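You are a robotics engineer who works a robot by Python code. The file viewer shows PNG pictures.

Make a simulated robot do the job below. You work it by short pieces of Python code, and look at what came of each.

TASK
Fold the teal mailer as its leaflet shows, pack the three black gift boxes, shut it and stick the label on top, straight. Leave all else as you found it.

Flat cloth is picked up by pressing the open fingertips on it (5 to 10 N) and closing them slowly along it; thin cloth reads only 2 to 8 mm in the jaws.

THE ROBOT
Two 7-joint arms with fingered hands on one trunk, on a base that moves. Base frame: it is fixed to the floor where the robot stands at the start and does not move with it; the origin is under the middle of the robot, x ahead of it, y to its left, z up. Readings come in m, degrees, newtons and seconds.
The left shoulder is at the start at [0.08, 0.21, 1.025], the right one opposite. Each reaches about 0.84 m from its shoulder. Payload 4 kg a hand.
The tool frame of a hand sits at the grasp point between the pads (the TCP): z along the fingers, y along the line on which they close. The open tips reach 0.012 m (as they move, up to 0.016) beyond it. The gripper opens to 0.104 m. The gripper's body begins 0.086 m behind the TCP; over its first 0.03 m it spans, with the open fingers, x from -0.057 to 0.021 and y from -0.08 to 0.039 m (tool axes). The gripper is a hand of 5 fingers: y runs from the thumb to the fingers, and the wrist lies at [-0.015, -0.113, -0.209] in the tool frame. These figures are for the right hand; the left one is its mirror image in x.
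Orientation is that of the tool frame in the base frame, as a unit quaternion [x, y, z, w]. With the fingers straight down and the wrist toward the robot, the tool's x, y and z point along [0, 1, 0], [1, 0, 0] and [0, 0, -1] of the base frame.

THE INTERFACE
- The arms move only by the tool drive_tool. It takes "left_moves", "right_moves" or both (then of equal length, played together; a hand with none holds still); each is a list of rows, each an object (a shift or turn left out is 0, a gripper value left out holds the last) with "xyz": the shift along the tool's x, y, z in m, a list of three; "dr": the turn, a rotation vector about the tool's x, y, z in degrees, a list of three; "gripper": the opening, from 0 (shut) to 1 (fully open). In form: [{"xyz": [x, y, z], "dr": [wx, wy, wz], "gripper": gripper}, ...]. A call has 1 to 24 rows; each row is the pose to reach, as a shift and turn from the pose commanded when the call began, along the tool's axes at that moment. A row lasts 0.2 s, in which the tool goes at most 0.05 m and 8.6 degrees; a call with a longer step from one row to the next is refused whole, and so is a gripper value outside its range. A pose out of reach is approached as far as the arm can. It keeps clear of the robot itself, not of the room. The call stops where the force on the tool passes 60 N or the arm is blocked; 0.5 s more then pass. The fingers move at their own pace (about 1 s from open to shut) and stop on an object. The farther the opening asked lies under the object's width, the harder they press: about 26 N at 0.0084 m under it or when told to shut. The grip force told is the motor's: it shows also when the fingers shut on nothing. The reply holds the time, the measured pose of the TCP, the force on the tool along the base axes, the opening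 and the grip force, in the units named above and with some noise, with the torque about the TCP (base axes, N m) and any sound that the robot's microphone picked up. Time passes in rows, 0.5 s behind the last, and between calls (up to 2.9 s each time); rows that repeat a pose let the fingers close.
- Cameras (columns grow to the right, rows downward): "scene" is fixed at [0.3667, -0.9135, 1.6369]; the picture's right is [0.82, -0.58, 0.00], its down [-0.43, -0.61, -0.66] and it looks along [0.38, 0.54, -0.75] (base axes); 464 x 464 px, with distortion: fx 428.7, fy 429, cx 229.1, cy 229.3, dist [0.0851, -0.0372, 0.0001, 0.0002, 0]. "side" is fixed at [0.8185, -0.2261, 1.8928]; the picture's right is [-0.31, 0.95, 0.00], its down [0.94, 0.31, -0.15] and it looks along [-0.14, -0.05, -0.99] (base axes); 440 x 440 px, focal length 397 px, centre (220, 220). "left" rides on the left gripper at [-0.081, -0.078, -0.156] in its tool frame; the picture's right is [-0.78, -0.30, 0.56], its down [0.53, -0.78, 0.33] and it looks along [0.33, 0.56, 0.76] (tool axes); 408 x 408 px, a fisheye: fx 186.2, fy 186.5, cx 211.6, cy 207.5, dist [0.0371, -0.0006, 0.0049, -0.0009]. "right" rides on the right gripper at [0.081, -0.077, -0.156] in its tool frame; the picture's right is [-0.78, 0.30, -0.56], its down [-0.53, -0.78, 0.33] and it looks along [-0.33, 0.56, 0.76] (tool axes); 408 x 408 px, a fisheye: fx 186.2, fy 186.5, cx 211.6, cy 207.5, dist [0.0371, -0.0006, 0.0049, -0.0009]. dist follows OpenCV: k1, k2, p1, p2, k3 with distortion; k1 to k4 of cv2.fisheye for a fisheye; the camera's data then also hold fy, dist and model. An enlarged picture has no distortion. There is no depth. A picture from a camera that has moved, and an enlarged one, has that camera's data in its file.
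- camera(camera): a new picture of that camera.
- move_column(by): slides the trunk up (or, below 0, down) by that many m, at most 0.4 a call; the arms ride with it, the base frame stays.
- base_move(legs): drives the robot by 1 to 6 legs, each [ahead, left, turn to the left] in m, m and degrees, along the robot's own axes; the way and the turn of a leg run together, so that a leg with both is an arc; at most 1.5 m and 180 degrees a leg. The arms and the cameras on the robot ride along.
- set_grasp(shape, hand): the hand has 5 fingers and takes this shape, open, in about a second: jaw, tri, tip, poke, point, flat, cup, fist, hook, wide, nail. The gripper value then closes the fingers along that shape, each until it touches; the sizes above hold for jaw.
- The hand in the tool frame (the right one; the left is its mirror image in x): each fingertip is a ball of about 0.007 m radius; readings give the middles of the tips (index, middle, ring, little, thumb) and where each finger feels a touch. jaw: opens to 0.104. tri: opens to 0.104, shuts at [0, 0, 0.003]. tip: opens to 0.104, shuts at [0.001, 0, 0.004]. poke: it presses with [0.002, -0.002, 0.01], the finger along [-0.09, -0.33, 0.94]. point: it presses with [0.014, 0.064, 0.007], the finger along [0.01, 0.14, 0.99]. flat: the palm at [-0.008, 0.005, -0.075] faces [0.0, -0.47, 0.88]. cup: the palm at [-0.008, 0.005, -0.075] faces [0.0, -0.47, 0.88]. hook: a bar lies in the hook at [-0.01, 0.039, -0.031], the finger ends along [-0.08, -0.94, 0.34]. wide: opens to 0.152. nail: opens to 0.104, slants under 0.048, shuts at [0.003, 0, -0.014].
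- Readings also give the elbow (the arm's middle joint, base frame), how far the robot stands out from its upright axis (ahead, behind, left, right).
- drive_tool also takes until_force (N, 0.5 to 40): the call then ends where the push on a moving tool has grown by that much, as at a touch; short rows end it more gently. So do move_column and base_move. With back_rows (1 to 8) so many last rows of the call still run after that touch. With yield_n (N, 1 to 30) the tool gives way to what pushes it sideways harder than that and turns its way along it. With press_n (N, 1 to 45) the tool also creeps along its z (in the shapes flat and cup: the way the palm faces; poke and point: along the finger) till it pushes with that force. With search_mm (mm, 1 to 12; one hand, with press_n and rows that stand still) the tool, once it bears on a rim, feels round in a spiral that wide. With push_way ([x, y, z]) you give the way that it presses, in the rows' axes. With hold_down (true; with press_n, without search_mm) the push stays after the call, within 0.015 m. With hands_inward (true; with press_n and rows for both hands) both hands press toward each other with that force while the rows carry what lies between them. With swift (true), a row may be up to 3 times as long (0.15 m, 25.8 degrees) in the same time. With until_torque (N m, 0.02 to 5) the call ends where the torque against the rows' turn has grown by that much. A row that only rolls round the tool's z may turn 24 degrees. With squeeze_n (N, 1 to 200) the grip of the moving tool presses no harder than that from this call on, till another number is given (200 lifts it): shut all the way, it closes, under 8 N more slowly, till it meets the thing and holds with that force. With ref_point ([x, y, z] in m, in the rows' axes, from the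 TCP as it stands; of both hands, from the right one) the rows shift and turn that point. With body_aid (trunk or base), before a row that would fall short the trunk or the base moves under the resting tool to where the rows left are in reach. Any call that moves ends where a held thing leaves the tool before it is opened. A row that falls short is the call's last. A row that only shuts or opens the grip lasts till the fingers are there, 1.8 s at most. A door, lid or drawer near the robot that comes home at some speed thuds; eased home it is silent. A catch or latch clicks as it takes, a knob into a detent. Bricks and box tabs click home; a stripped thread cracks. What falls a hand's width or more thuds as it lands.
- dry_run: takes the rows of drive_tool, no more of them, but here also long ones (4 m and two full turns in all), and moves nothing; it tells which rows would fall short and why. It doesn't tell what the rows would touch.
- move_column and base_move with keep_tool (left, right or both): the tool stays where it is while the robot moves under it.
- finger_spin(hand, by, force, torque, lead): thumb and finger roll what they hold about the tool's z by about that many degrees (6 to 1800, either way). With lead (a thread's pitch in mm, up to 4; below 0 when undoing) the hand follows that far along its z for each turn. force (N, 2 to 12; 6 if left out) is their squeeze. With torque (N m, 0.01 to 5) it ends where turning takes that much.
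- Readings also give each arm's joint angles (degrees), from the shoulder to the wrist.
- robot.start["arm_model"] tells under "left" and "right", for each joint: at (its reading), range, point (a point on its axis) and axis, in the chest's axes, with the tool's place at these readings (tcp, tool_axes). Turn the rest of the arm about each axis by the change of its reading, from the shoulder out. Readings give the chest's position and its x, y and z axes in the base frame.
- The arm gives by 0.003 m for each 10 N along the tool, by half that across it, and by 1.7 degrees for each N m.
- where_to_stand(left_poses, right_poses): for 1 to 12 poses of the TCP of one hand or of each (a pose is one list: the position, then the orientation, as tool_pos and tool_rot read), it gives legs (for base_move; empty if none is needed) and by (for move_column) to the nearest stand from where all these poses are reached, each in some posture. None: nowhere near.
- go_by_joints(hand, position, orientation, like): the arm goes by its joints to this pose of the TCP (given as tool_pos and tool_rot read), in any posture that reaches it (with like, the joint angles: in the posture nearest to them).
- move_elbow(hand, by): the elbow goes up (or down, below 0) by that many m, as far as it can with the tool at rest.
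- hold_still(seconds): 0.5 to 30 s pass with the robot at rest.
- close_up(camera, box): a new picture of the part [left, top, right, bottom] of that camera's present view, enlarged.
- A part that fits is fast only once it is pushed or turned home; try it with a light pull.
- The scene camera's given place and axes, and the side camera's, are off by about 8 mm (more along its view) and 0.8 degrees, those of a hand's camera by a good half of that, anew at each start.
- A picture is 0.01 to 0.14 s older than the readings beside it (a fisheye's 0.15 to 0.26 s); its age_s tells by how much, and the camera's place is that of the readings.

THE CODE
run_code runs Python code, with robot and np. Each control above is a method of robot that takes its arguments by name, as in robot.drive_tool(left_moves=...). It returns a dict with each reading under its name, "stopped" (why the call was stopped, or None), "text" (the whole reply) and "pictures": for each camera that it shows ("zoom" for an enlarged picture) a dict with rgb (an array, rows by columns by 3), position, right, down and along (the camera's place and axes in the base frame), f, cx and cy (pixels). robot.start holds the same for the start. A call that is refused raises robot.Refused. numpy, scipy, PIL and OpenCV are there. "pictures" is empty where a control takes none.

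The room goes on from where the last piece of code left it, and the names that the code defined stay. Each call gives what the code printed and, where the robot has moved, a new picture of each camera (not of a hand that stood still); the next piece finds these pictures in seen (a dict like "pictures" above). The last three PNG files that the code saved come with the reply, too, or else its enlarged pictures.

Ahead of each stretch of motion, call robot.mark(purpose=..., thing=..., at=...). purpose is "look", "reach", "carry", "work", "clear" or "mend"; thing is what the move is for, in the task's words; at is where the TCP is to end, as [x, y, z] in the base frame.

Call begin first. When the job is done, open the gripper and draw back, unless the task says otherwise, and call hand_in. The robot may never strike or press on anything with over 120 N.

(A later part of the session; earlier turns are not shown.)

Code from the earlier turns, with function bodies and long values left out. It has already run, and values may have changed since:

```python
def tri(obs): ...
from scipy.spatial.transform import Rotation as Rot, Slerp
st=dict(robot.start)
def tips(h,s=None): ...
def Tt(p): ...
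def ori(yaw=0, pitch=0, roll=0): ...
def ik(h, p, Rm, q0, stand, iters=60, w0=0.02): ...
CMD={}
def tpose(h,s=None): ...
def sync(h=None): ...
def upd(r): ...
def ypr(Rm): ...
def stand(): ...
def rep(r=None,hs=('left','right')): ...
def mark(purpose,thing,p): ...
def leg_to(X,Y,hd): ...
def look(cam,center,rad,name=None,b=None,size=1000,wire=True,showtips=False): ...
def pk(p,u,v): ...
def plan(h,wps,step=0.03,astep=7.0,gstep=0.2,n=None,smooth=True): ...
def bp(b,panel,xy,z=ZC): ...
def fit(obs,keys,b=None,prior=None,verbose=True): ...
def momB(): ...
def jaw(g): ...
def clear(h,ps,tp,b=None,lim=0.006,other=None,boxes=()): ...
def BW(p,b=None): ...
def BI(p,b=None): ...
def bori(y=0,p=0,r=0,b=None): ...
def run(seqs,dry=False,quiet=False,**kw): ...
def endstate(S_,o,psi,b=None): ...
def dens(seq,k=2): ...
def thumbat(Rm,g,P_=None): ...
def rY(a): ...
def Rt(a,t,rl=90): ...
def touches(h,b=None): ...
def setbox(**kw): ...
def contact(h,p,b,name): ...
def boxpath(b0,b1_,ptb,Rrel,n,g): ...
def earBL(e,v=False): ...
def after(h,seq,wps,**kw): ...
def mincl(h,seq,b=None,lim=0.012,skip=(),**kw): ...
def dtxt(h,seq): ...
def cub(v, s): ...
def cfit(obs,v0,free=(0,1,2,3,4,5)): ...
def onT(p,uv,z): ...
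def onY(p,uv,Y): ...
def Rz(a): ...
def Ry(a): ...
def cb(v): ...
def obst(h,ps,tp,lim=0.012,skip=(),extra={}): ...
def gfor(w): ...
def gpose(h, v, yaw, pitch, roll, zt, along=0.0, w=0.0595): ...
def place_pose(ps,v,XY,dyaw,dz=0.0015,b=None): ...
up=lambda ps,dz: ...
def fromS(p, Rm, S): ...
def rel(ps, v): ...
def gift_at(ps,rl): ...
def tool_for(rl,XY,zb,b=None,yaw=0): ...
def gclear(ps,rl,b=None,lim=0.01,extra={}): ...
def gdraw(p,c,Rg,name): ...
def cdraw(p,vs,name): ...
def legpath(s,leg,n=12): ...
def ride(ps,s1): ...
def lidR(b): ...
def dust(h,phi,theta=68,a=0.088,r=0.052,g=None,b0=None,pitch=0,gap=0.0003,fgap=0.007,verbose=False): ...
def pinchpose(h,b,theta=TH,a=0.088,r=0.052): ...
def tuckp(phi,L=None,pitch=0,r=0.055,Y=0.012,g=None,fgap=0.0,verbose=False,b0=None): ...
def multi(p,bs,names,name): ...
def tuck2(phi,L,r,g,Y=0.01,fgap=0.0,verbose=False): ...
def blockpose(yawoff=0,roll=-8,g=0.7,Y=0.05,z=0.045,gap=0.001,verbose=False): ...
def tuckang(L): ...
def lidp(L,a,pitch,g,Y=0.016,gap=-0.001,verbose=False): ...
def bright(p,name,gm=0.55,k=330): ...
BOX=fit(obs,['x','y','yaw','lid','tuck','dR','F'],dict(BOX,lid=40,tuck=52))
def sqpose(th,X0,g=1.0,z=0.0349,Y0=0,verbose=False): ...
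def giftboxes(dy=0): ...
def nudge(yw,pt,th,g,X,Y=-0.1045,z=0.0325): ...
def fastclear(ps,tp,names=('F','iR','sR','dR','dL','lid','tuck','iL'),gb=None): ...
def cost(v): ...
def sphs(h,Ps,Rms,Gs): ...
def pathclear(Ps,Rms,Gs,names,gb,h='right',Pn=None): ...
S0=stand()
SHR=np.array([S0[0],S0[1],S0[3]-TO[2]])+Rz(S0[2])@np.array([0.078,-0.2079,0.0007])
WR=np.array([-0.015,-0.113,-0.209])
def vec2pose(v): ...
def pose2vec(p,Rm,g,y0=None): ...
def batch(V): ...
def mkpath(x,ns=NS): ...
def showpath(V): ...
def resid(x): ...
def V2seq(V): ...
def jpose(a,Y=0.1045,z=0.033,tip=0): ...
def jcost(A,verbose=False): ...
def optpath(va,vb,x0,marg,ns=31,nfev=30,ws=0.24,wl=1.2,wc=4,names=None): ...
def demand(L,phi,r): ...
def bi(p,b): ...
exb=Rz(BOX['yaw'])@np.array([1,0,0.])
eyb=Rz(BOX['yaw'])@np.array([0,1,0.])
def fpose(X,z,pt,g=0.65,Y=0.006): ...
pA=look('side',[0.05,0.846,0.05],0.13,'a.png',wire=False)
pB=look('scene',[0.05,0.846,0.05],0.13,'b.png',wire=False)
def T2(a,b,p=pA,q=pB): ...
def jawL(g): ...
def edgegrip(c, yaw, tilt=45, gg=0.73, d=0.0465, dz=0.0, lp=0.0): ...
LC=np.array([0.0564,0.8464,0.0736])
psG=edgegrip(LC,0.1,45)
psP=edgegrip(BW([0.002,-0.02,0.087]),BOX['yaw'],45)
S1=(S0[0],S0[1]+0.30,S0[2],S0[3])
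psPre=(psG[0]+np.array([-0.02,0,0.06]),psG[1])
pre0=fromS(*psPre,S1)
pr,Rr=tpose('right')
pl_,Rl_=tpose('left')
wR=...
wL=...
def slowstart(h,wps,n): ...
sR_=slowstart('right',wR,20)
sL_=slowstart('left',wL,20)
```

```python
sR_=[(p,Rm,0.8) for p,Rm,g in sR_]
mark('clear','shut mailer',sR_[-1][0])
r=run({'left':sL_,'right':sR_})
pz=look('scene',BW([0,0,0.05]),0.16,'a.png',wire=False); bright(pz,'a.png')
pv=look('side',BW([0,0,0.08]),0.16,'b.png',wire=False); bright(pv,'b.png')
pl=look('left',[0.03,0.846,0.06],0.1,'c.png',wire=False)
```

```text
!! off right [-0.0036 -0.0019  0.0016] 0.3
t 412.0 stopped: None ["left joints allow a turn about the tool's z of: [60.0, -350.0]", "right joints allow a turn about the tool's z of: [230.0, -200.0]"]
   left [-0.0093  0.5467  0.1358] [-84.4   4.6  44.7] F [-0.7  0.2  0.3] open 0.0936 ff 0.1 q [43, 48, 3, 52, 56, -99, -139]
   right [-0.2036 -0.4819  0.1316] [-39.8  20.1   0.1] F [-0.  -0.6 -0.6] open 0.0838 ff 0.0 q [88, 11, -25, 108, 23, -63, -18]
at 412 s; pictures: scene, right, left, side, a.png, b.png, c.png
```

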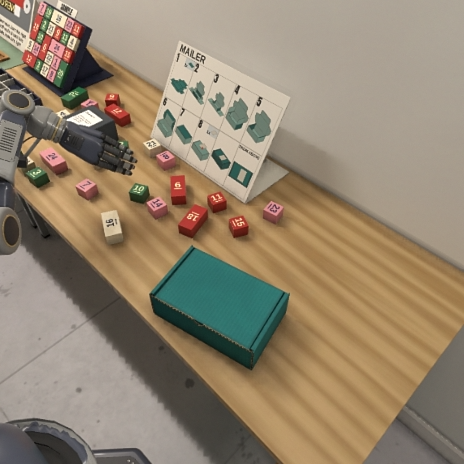

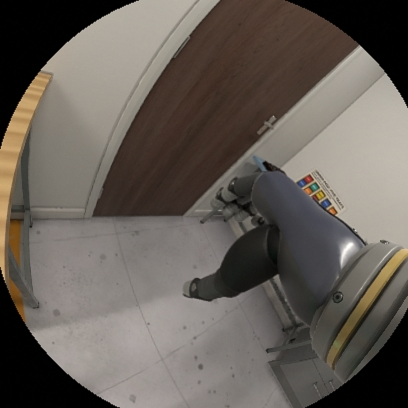

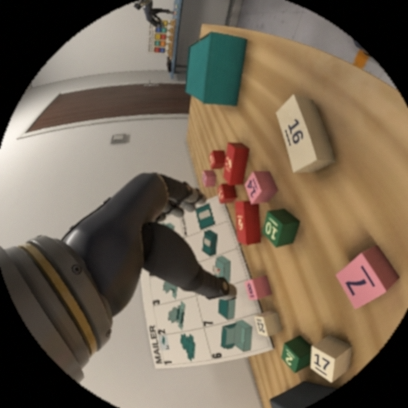

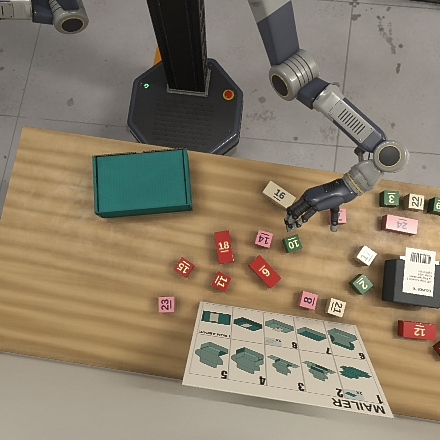

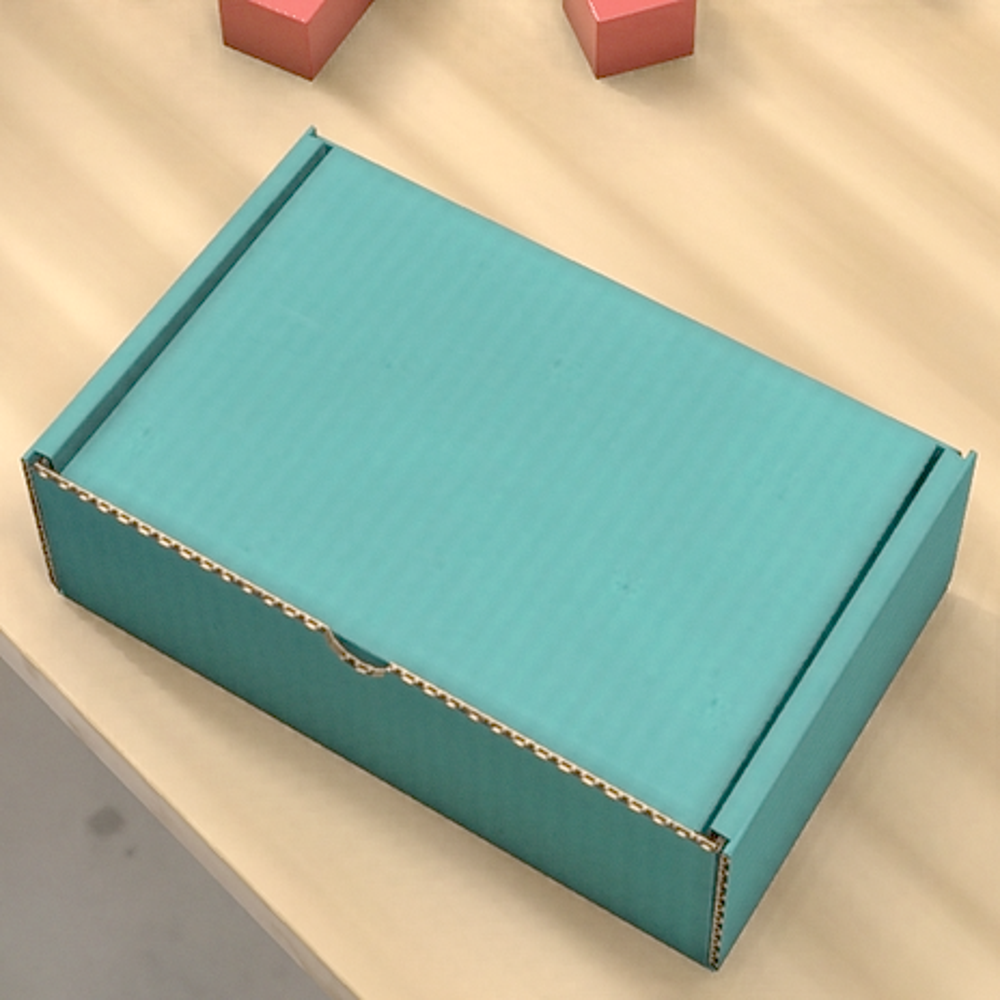

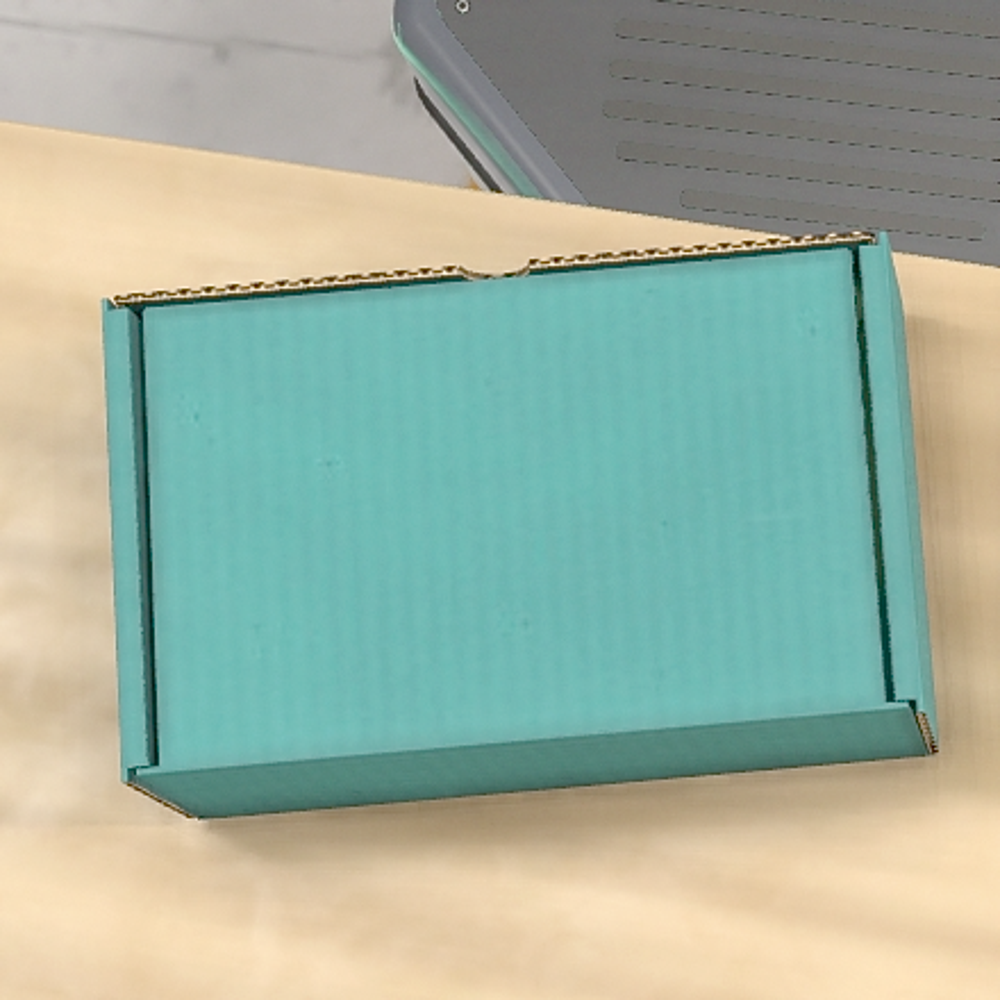

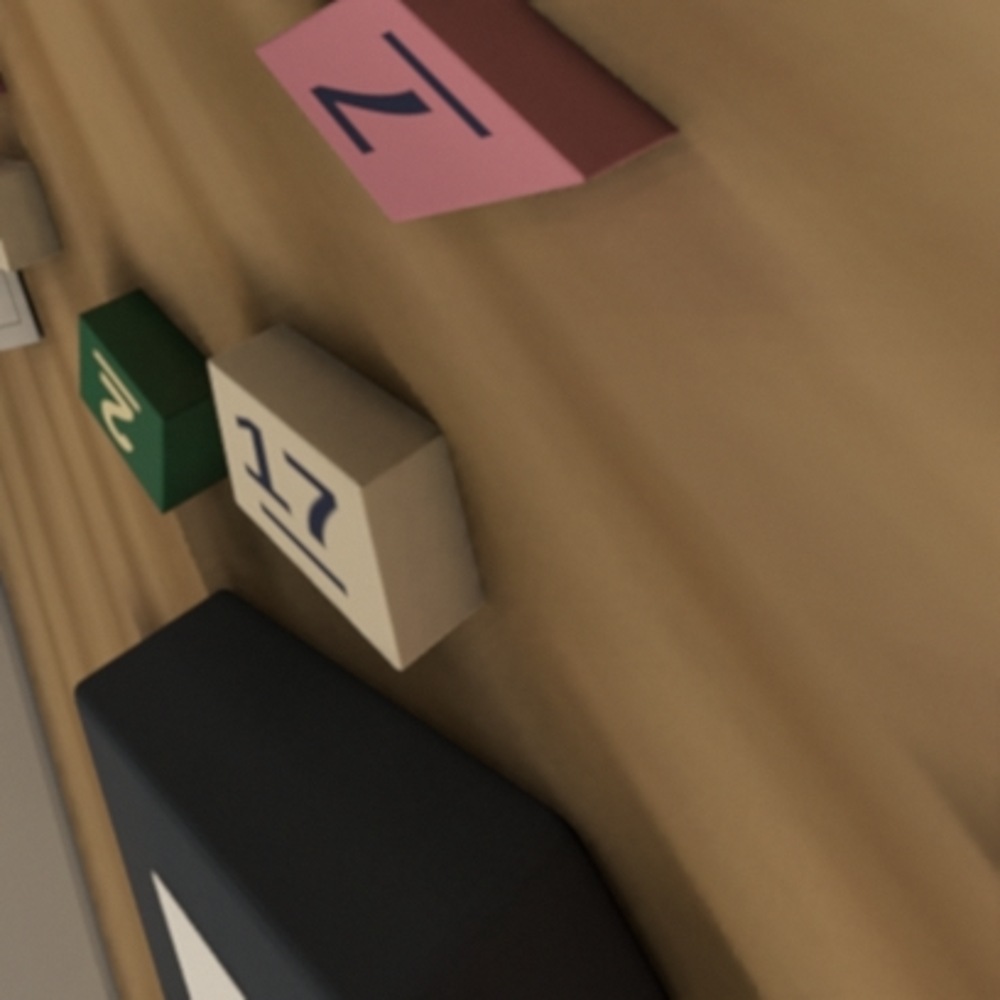

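```python
obs=[(pz,(716,968),'oR',(-0.0775,-0.1225)),(pz,(716,850),'F',(-0.1535,-0.1197)),(pz,(975,454),'oR',(0.0775,-0.201)),(pz,(313,126),'oL',(0.0775,0.201)),(pz,(23,460),'oL',(-0.0775,0.201)),(pz,(57,591),'oL',(-0.0775,0.1225)),(pz,(938,446),'lid',(0.1545,-0.1115)),(pz,(332,147),'lid',(0.1545,0.1115)),(pz,(35,465),'F',(-0.1535,0.1197)),
(pv,(145,308),'lid',(0.3035,-0.1115)),(pv,(851,248),'lid',(0.3035,0.1115)),(pv,(876,236),'F',(-0.1535,0.1197)),(pv,(115,301),'F',(-0.1535,-0.1197)),(pv,(123,781),'oR',(0.0775,-0.201)),(pv,(198,818),'oR',(0.0775,-0.1225)),(pv,(103,298),'oR',(-0.0775,-0.201)),(pv,(886,232),'oL',(-0.0775,0.201)),(pv,(936,752),'oL',(0.0775,0.1225)),(pv,(157,768),'lid',(0.1545,-0.1115)),(pv,(886,703),'lid',(0.1545,0.1115))]
b1=fit(obs,['x','y','yaw','F','lid','B'])
for k_ in ('x','y','yaw','F','lid','B'): BOX[k_]=b1[k_]
exb=Rz(BOX['yaw'])@np.array([1,0,0.]); eyb=Rz(BOX['yaw'])@np.array([0,1,0.])
print('lid ends',np.round(BI(bp(BOX,'lid',(0.3035,0))),4),np.round(BI(bp(BOX,'lid',(0.1545,0))),4))
S0=stand(); leg=leg_to(S0[0],S0[1]+0.30,S0[2]); print(leg)
mark('reach','label on its dispenser',psG[0])
r=upd(robot.base_move(legs=[leg])); sync('left'); sync('right'); rep(r); S1=stand(); print(np.round(S1,4))
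pl=look('left',[0.03,0.846,0.07],0.07,'a.png',wire=False)
```

```text
{'x': (-0.0705, 0.4), 'y': (0.105, 0.3), 'yaw': (13.8324, 0.1), 'F': (89.5181, 0.5), 'lid': (89.6513, 0.8), 'B': (91.6169, 0.5)}
res mm [1.6 0.6 1.6 1.  0.9 0.8 1.5 1.7 0.2 0.4 1.3 1.4 0.9 1.7 0.8 1.3 2.  1.  2.1 1.1]
lid ends [-0.0747  0.      0.0754] [0.0743 0.     0.0787]
[0.012, 0.2998, 0.0]
t 414.5 stopped: None []
   left [-0.0082  0.8528  0.1351] [-84.3   4.7  44.7] F [ 0.7  0.5 -0.2] open 0.0936 ff 0.0 q [43, 48, 3, 53, 56, -99, -139]
   right [-0.2028 -0.1744  0.1328] [-40.   20.3  -0.3] F [0.1 1.6 0.1] open 0.0838 ff 0.1 q [88, 11, -26, 108, 23, -63, -18]
[-0.568   0.3906  2.1952  1.232 ]
at 415 s; pictures: scene, right, left, side, a.png
```

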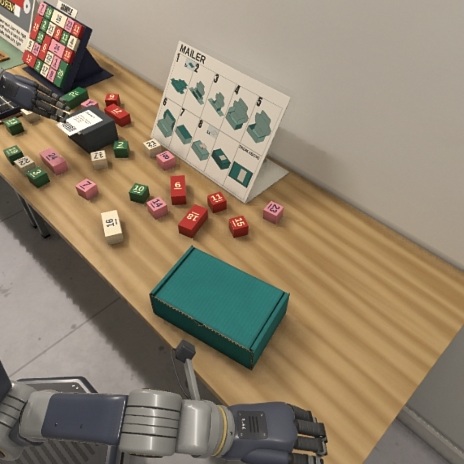

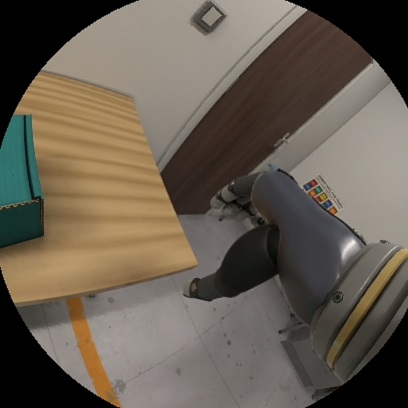

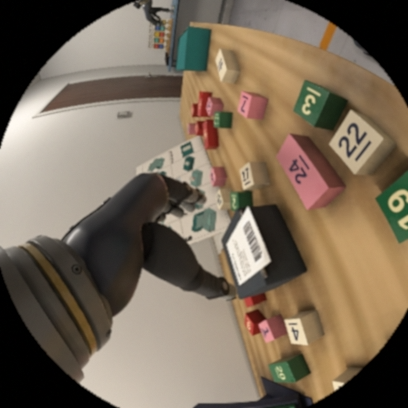

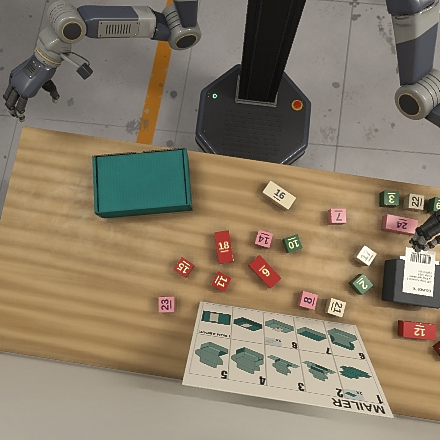

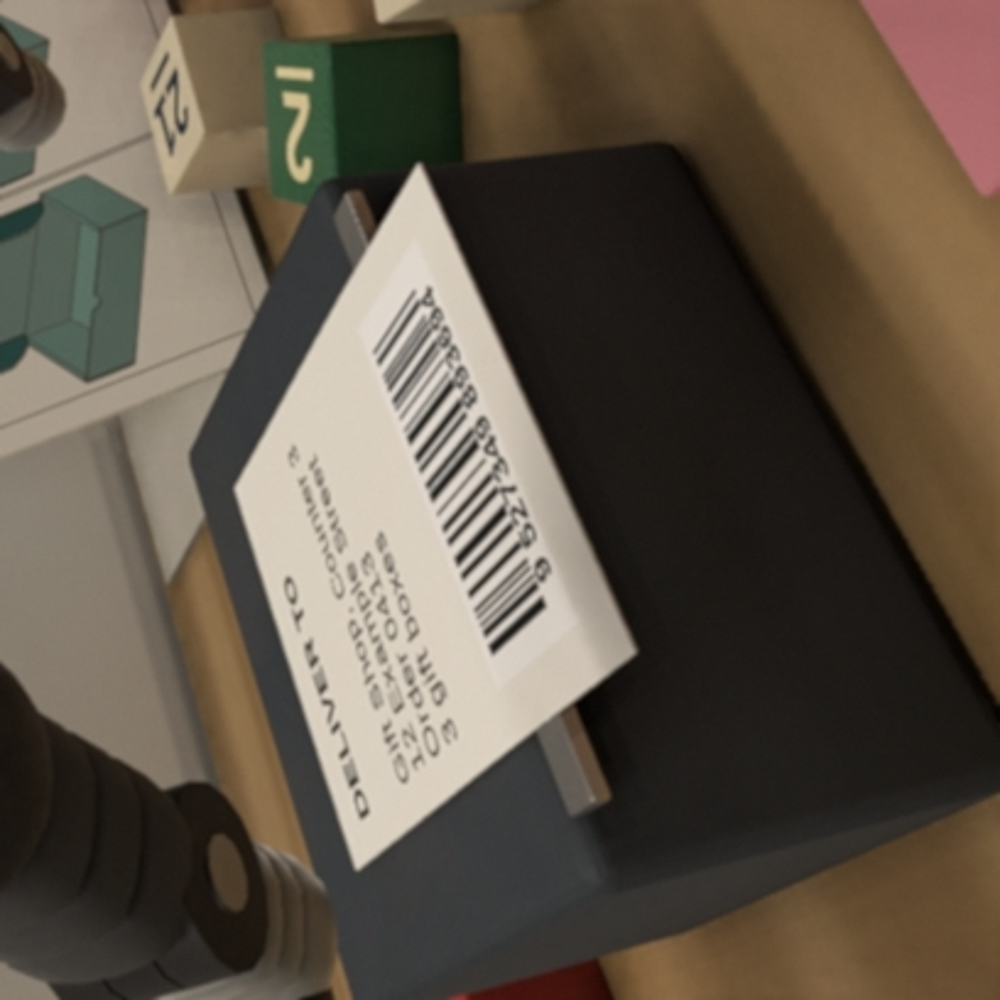

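```python
for n,uv in [('FR',(420,163)),('FL',(637,652)),('BL',(357,868)),('BR',(234,488))]: print(n,np.round(onT(pl,uv,0.0738),4))
LC=np.array([0.0564,0.8462,0.0738]); psG=edgegrip(LC,0.1,45,d=0.046)
seq=plan('left',[(psG[0]+np.array([-0.006,0,0.018]),psG[1],0.92),(psG[0],psG[1],0.92)],step=0.015)
print([obst('left',w[:2],jaw(0.92),0.012) for w in seq])
r=run({'left':seq+[seq[-1]]})
print(np.round(Tt(tips('left')),4))
pl=look('left',[0.02,0.846,0.074],0.075,'a.png',wire=False,showtips=True)
pB=look('scene',[0.02,0.846,0.074],0.09,'b.png',wire=False,showtips=True)
pA=look('side',[0.02,0.846,0.074],0.09,'c.png',wire=False,showtips=True)
```

```text
FR [-0.0016  0.8116  0.0738]
FL [-0.0021  0.8871  0.0738]
BL [0.1137 0.8873 0.0738]
BR [0.115  0.8112 0.0738]
[{}, {}, {}, {}, {'disp': ('midT', 8)}]
!! off left [ 0.0004 -0.0051  0.0002] 0.2
t 416.0 stopped: None ["left joints allow a turn about the tool's z of: [50.0, -120.0]"]
   left [0.011  0.8408 0.0781] [-84.4   4.6  44.7] F [0.3 0.2 0.8] open 0.0936 ff 0.1 q [41, 48, 3, 42, 56, -91, -147]
[[0.0114 0.7857 0.0743]
 [0.0239 0.7872 0.0859]
 [0.0338 0.7867 0.0998]
 [0.0312 0.7911 0.1226]
 [0.0109 0.8953 0.0723]]
at 416 s; pictures: scene, left, side, a.png, b.png, c.png
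```

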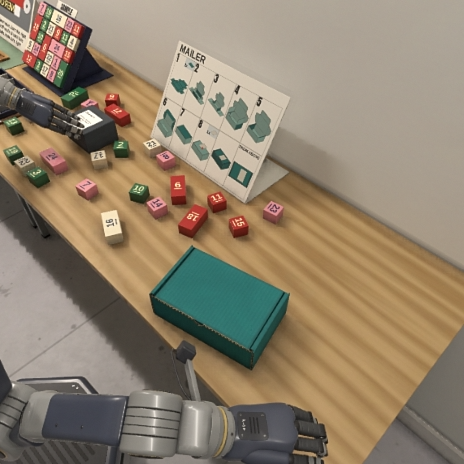

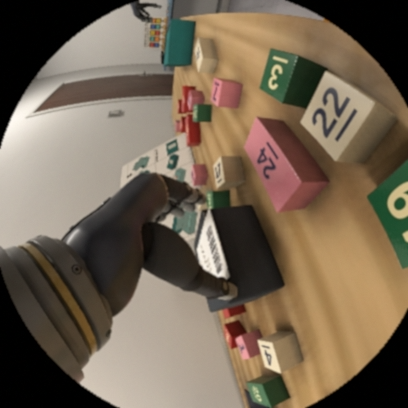

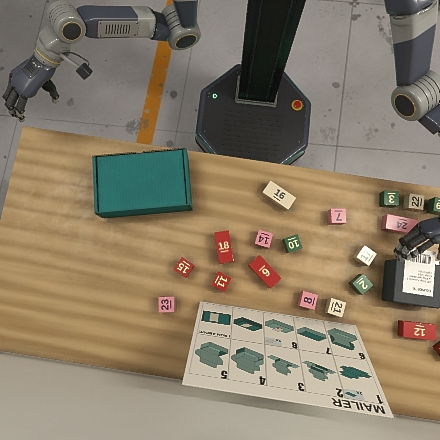

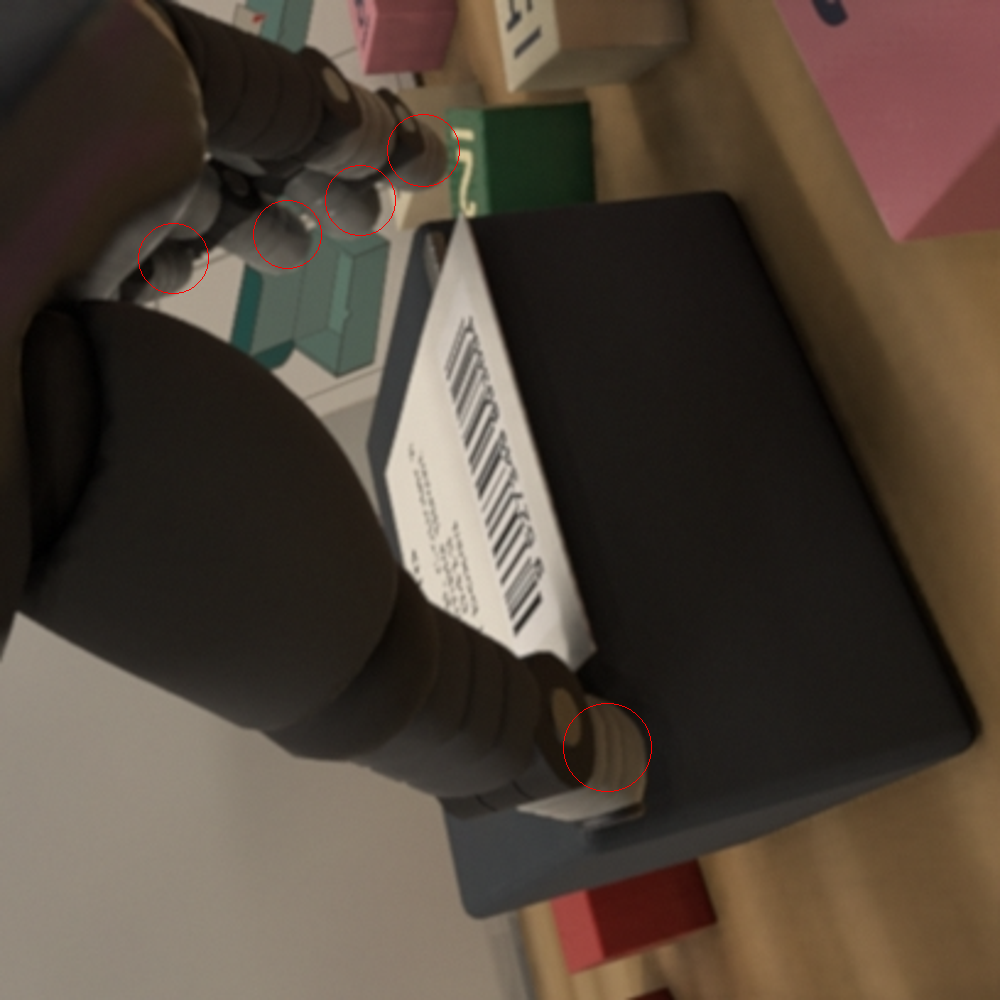

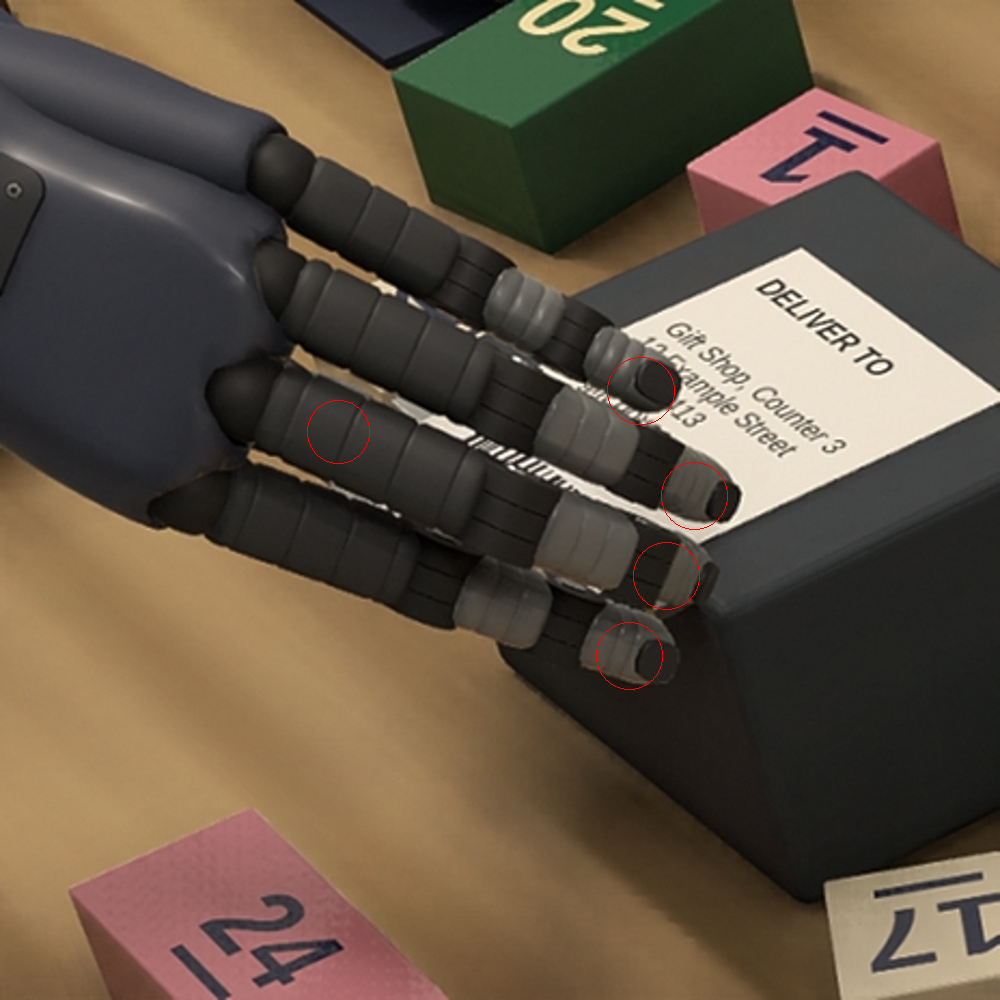

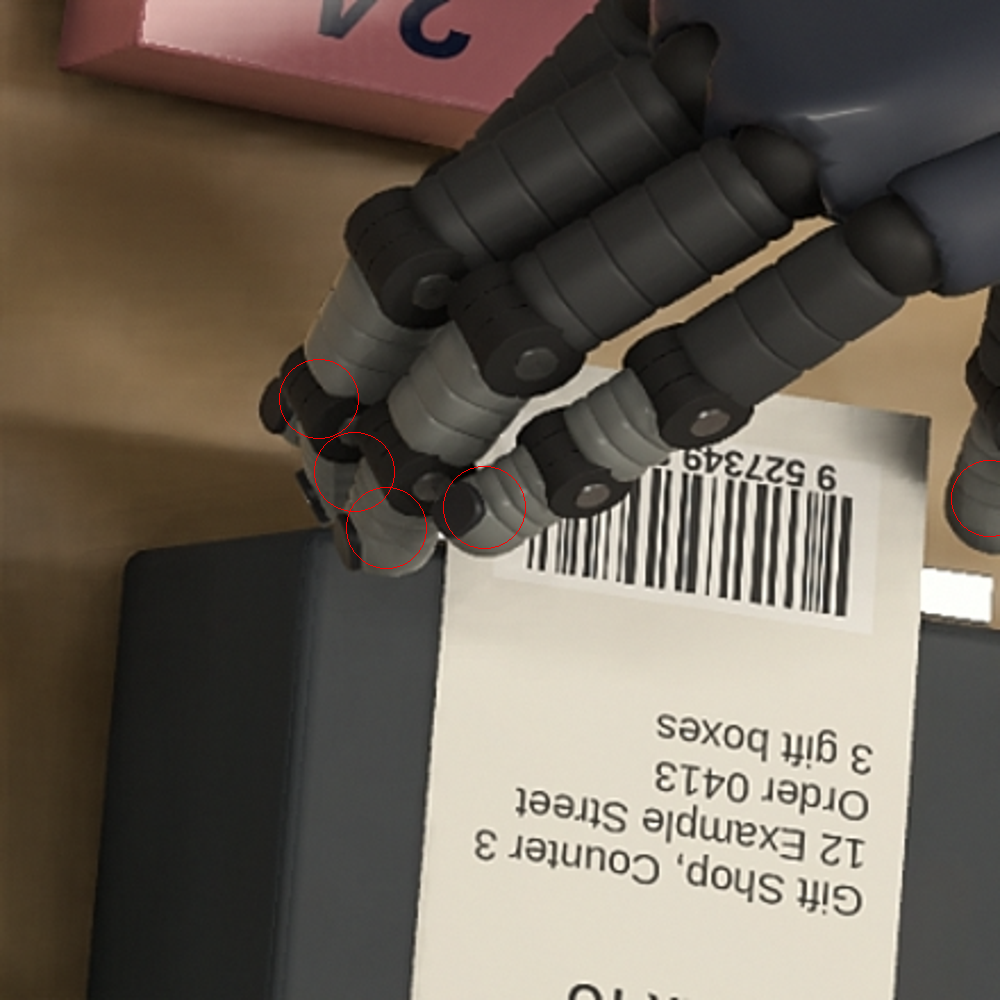

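```python
p0,Rm0=tpose('left'); sync('left'); tp=Tt(tips('left')); mid=(tp[0]+tp[4])/2; d=np.array([0.0105,0.8464,0.0740])-mid; print(d)
r=run({'left':[(p0+d,Rm0,0.88),(p0+d,Rm0,0.82),(p0+d,Rm0,0.78),(p0+d,Rm0,0.67),(p0+d,Rm0,0.67),(p0+d,Rm0,0.67)]},squeeze_n=4)
print(np.round(Tt(tips('left')),4))
pl=look('left',[0.02,0.846,0.074],0.075,'a.png',wire=False,showtips=True)
pA=look('side',[0.04,0.846,0.074],0.09,'c.png',wire=False,showtips=True)
```

```text
[-0.0006  0.0059  0.0007]
t 418.5 stopped: None ['left_touch: [[-0.0073, 0.0389, 0.0057], -, -, -, [-0.0024, -0.0369, 0.0056]]', "left joints allow a turn about the tool's z of: [50.0, -120.0]"]
   left [0.0102 0.847  0.08  ] [-84.3   4.7  44.7] F [0.8 0.2 2.3] open 0.0703 ff 2.0 q [42, 49, 3, 41, 56, -91, -148]
[[0.0108 0.8032 0.0766]
 [0.0226 0.807  0.0879]
 [0.0316 0.8121 0.1009]
 [0.0336 0.8113 0.1195]
 [0.0103 0.8886 0.0755]]
at 418 s; pictures: scene, left, side, a.png, c.png
```

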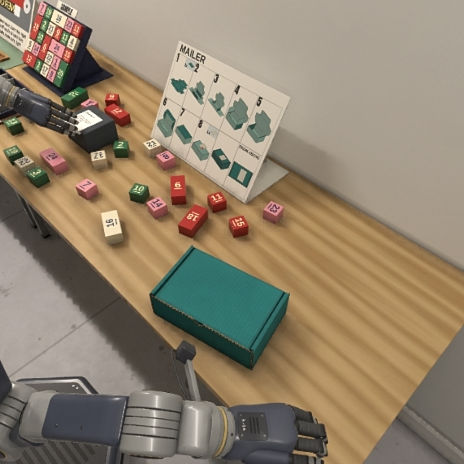

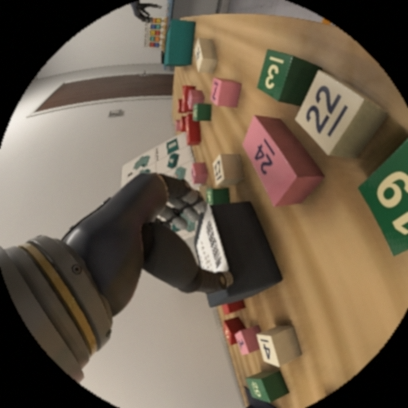

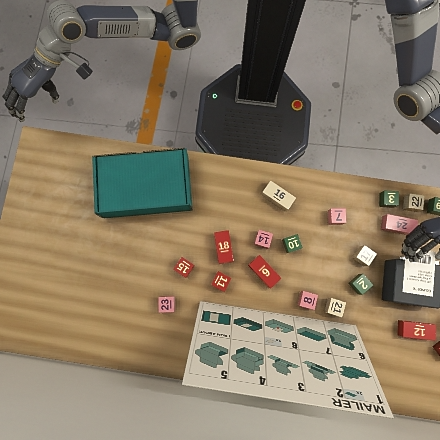

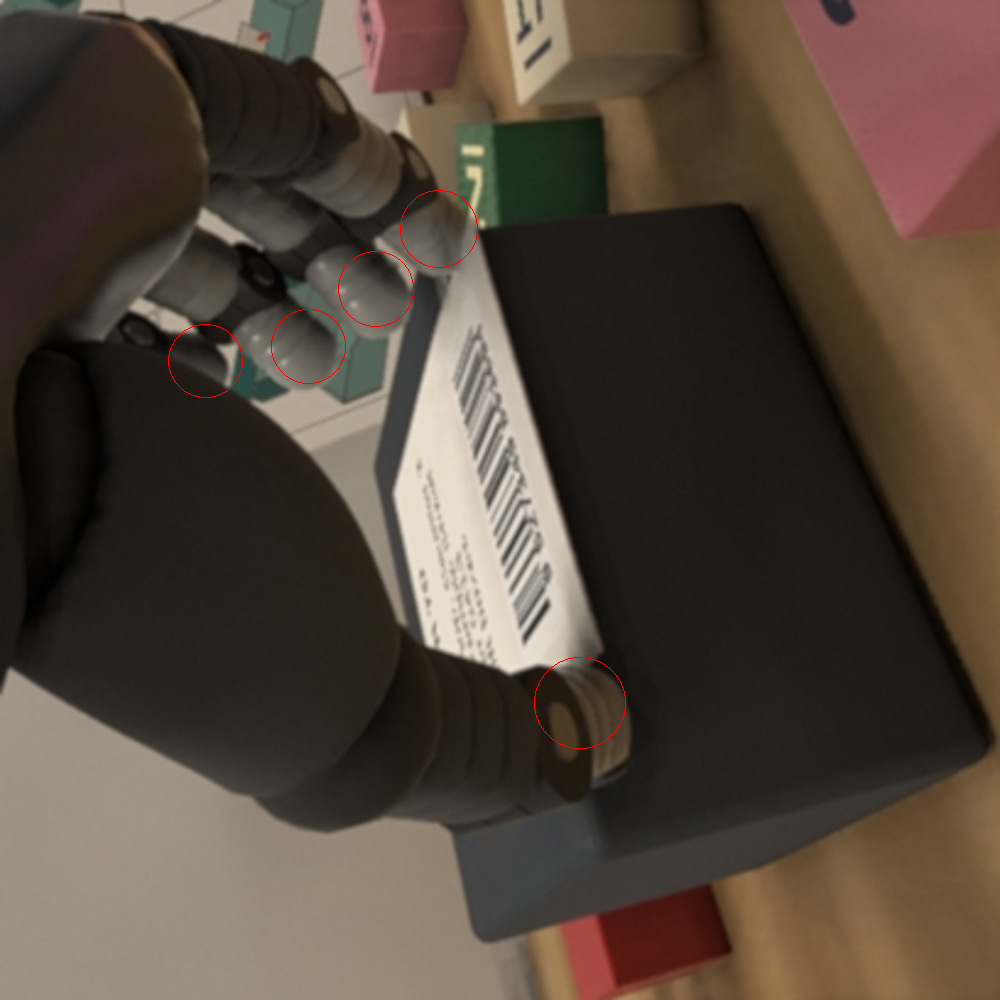

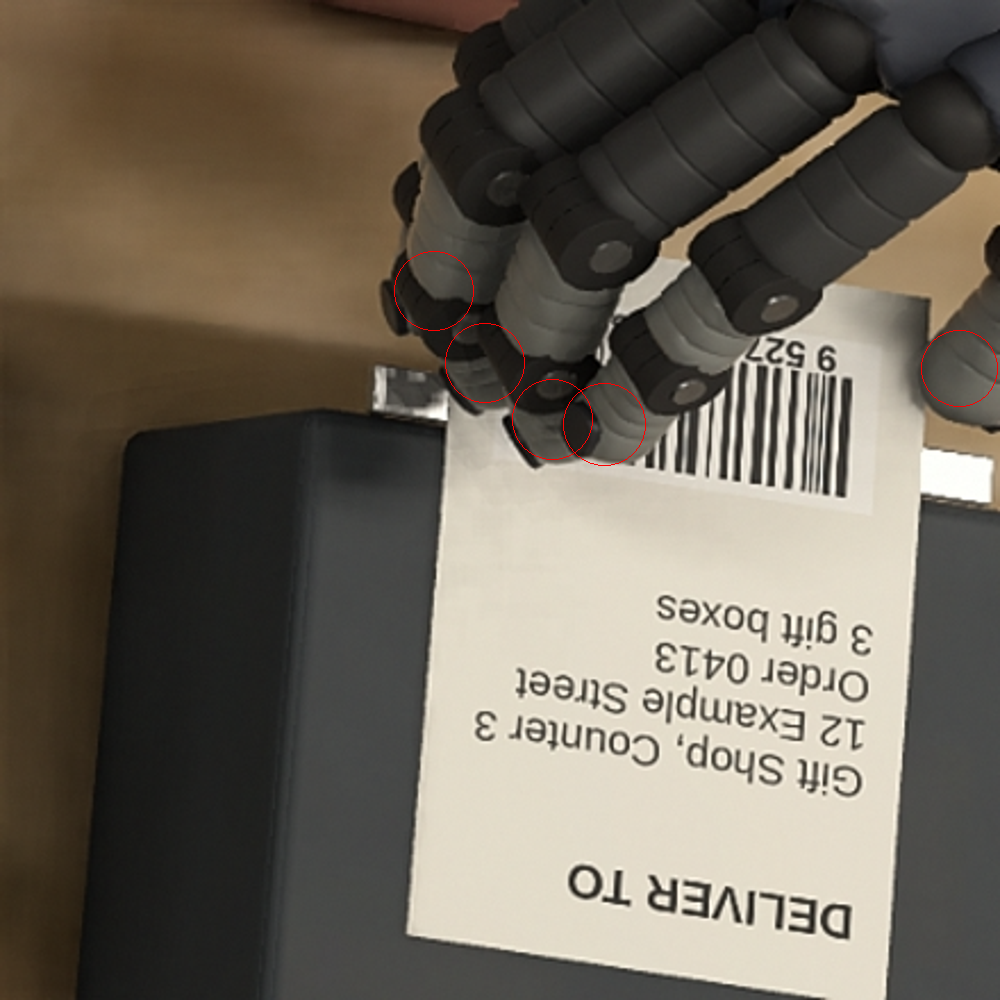

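```python
p0,Rm0=tpose('left')
for t in ([-0.0073,0.0389,0.0057],[-0.0024,-0.0369,0.0056]): print(np.round(p0+Rm0@np.array(t),4))
print(np.round(CMD['left'][0]-p0,4))
for n,uv in [('FL',(931,299)),('BR',(408,935))]: print(n,np.round(onT(pA,uv,0.0738),4))
pB=look('scene',[0.05,0.846,0.074],0.09,'b.png',wire=False)
print(st['last']['text'])
```

```text
[0.0107 0.8076 0.0731]
[0.011  0.8836 0.0722]
[ 0.0001 -0.0003 -0.0012]
FL [-0.0004  0.8842  0.0738]
BR [0.1135 0.8085 0.0738]
time: 418.5
left_tool_pos: [0.5869, 0.2508, 0.8827]
left_tool_rot: [0.918, 0.11, 0.382, -0.014]
left_force: [0.8, 0.3, 2.3]
left_mean force: [0.19, -0.12, 0.72]
left_ft_torque: [-0.03, 0.0, -0.01]
left_opening: 0.0703
left_finger_force: 2.0
left_shape: jaw
left_fingertips: [[-0.0051, 0.0435, 0.0033], [0.0115, 0.0409, 0.0036], [0.0273, 0.0369, 0.0007], [0.0418, 0.0389, -0.0111], [-0.0002, -0.0418, 0.0027]]
left_touch: [[-0.0073, 0.0389, 0.0057], -, -, -, [-0.0024, -0.0369, 0.0056]]
left_joint angles: [41.8, 48.6, 2.9, 40.9, 55.8, -91.2, -147.6]
left_elbow: [0.2577, 0.0931, 1.0176]
right_tool_pos: [0.5519, -0.7937, 0.9342]
right_tool_rot: [0.853, 0.491, 0.087, 0.153]
right_force: [0.0, 0.0, -0.2]
right_mean force: [-0.05, -0.17, -0.03]
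right_ft_torque: [-0.02, -0.01, -0.01]
right_opening: 0.0838
right_finger_force: 0.1
right_shape: jaw
right_fingertips: [[0.0059, 0.0477, 0.0036], [-0.0115, 0.0498, 0.0042], [-0.0275, 0.0495, -0.0002], [-0.0425, 0.0465, -0.0146], [-0.0004, -0.0496, 0.003]]
right_joint angles: [88.3, 10.9, -25.5, 108.4, 22.7, -63.2, -18.4]
right_elbow: [0.2202, -0.5273, 0.9343]
left joints allow a turn about the tool's z of: [50.0, -120.0]
trunk travel left (down, up): [-0.606, 0.234]
robot x, y, heading: [0.0958, -0.2982, 12.1]
stands out: [0.626, 0.27, 0.617, 0.648]
chest position: [0.0985, -0.2981, 1.2315]
chest axes: [[0.9781, 0.2081, -0.0018], [-0.2081, 0.9781, -0.0001], [0.0017, 0.0004, 1.0]]
at 418 s; pictures: b.png
```

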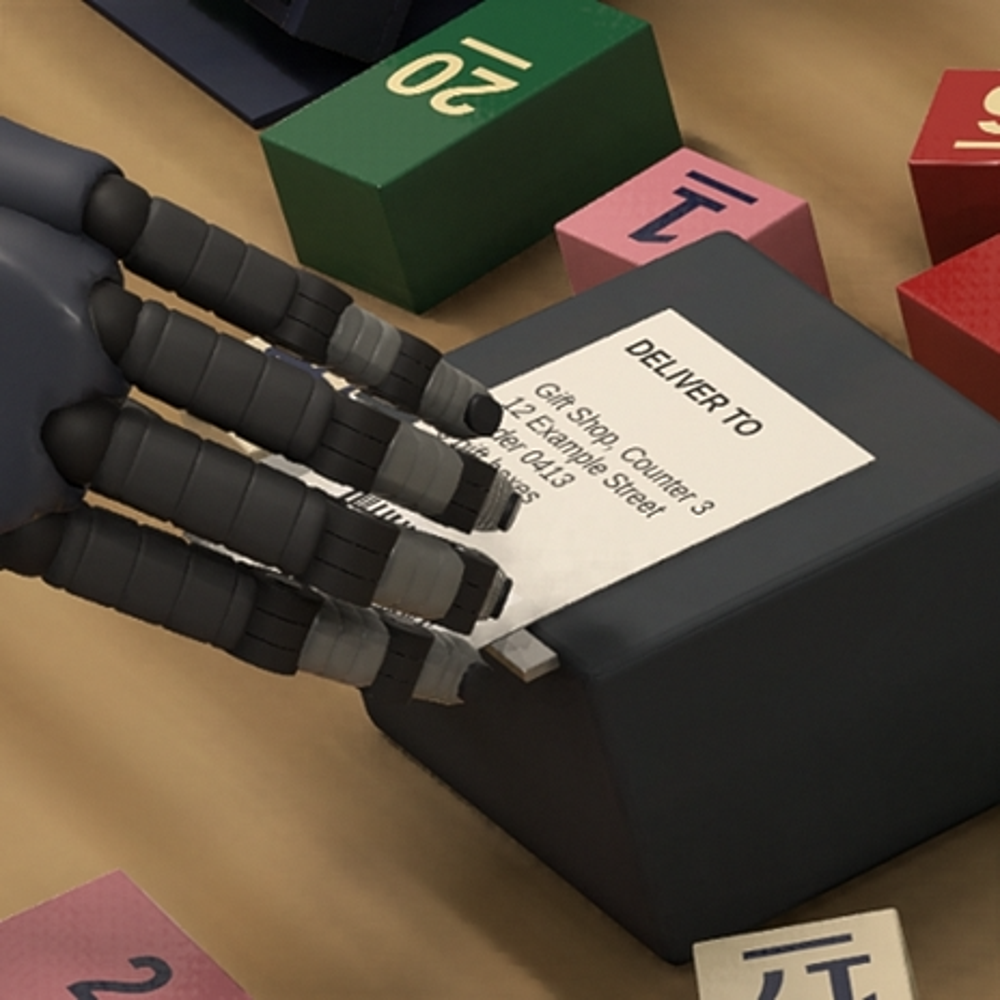

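```python
pc_,Rc_=CMD['left']; p1=pc_+np.array([0,0,-0.0032])
mark('mend','label, gripped too low on the fingertips',p1)
r=run({'left':[(pc_,Rc_,0.78),(p1,Rc_,0.78),(p1,Rc_,0.78),(p1,Rc_,0.78),(p1,Rc_,0.65),(p1,Rc_,0.65),(p1,Rc_,0.65)]},squeeze_n=5)
print(np.round(Tt(tips('left')),4)); p0,Rm0=tpose('left'); print(st['left_touch'],st.get('left_mean force'))
import re
def tch(h):
    l=[x for x in st['last']['text'].split('\n') if x.startswith(h+'_touch')]
    if not l: return None
    v=eval(re.sub(r'-(?=[,\]])','None',l[0].split(':',1)[1])); p,Rm=tpose(h)
    return [None if t is None else np.round(p+Rm@np.array(t),4).tolist() for t in v]
print(tch('left'))
pl=look('left',[0.02,0.846,0.074],0.075,'a.png',wire=False,showtips=True)
```

```text
t 421.4 stopped: None ['left_touch: [[-0.0042, 0.038, -0.0078], [0.0081, 0.0387, 0.0116], -, -, -]', "left joints allow a turn about the tool's z of: [50.0, -120.0]"]
   left [0.0112 0.8472 0.0758] [-84.4   4.6  44.7] F [ 0.  -3.5 -0.2] open 0.0612 ff 1.3 q [42, 48, 3, 41, 56, -91, -148]
[[0.0111 0.8054 0.0711]
 [0.0235 0.8072 0.0837]
 [0.0324 0.8159 0.0962]
 [0.0339 0.8151 0.1165]
 [0.0119 0.8819 0.0716]]
[[-0.0042, 0.038, -0.0078], [0.0081, 0.0387, 0.0116], None, None, None] [0.15, -0.88, -0.08]
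[[0.0042, 0.8091, 0.0806], [0.0267, 0.809, 0.0755], None, None, None]
at 421 s; pictures: scene, left, side, a.png
```

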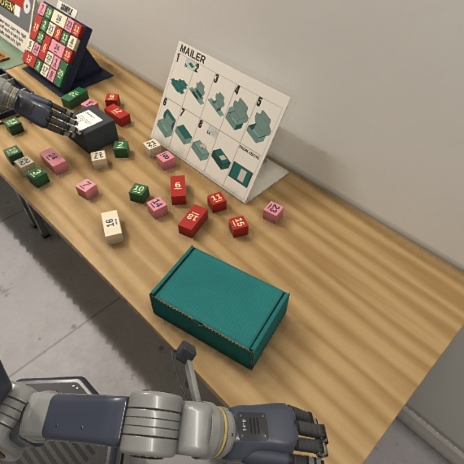

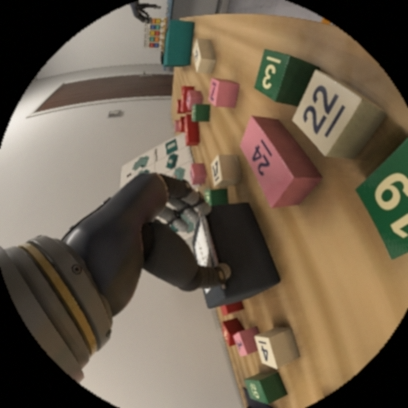

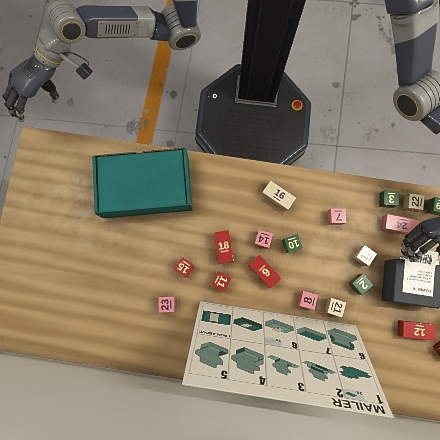

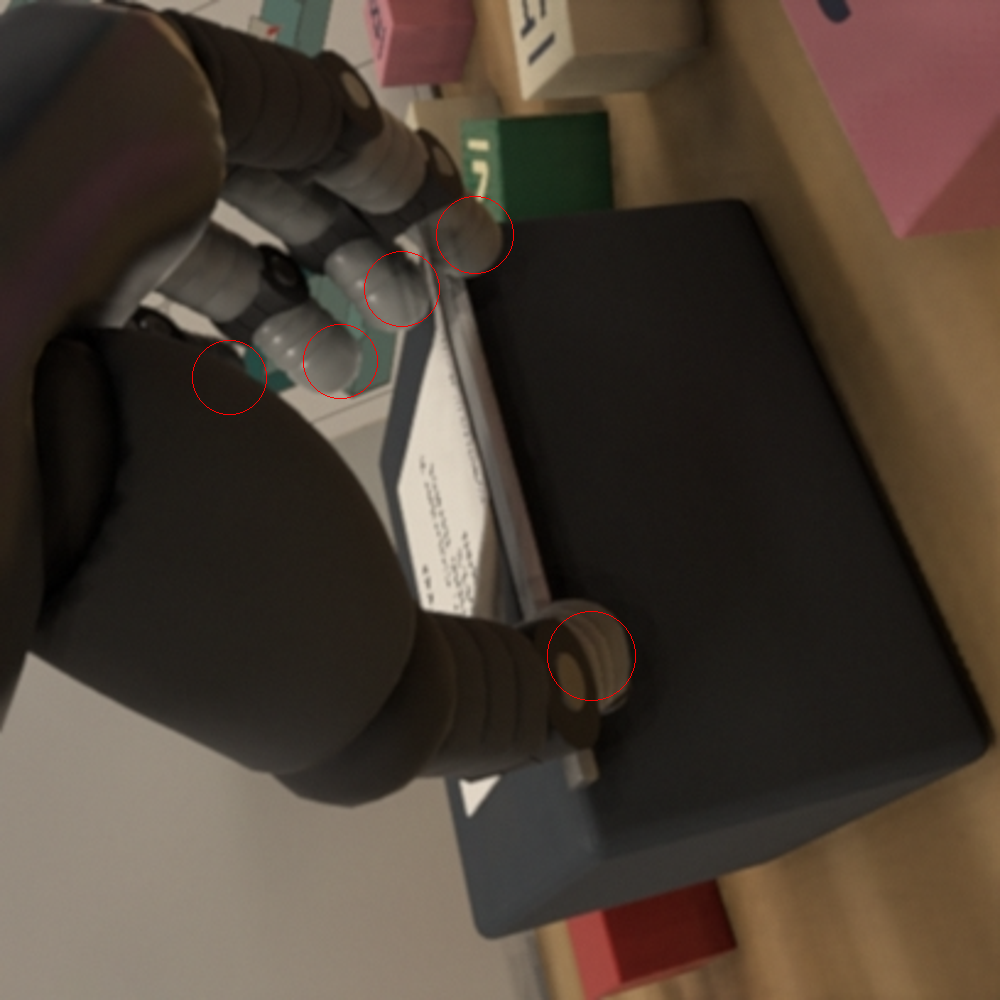

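```python
pA=look('side',[0.04,0.846,0.074],0.09,'a.png',wire=False,showtips=True)
pB=look('scene',[0.04,0.846,0.074],0.08,'b.png',wire=False)
pl=look('left',[0.01,0.846,0.08],0.05,'c.png',wire=False); bright(pl,'c.png')
```

```text
at 421 s; pictures: a.png, b.png, c.png
```

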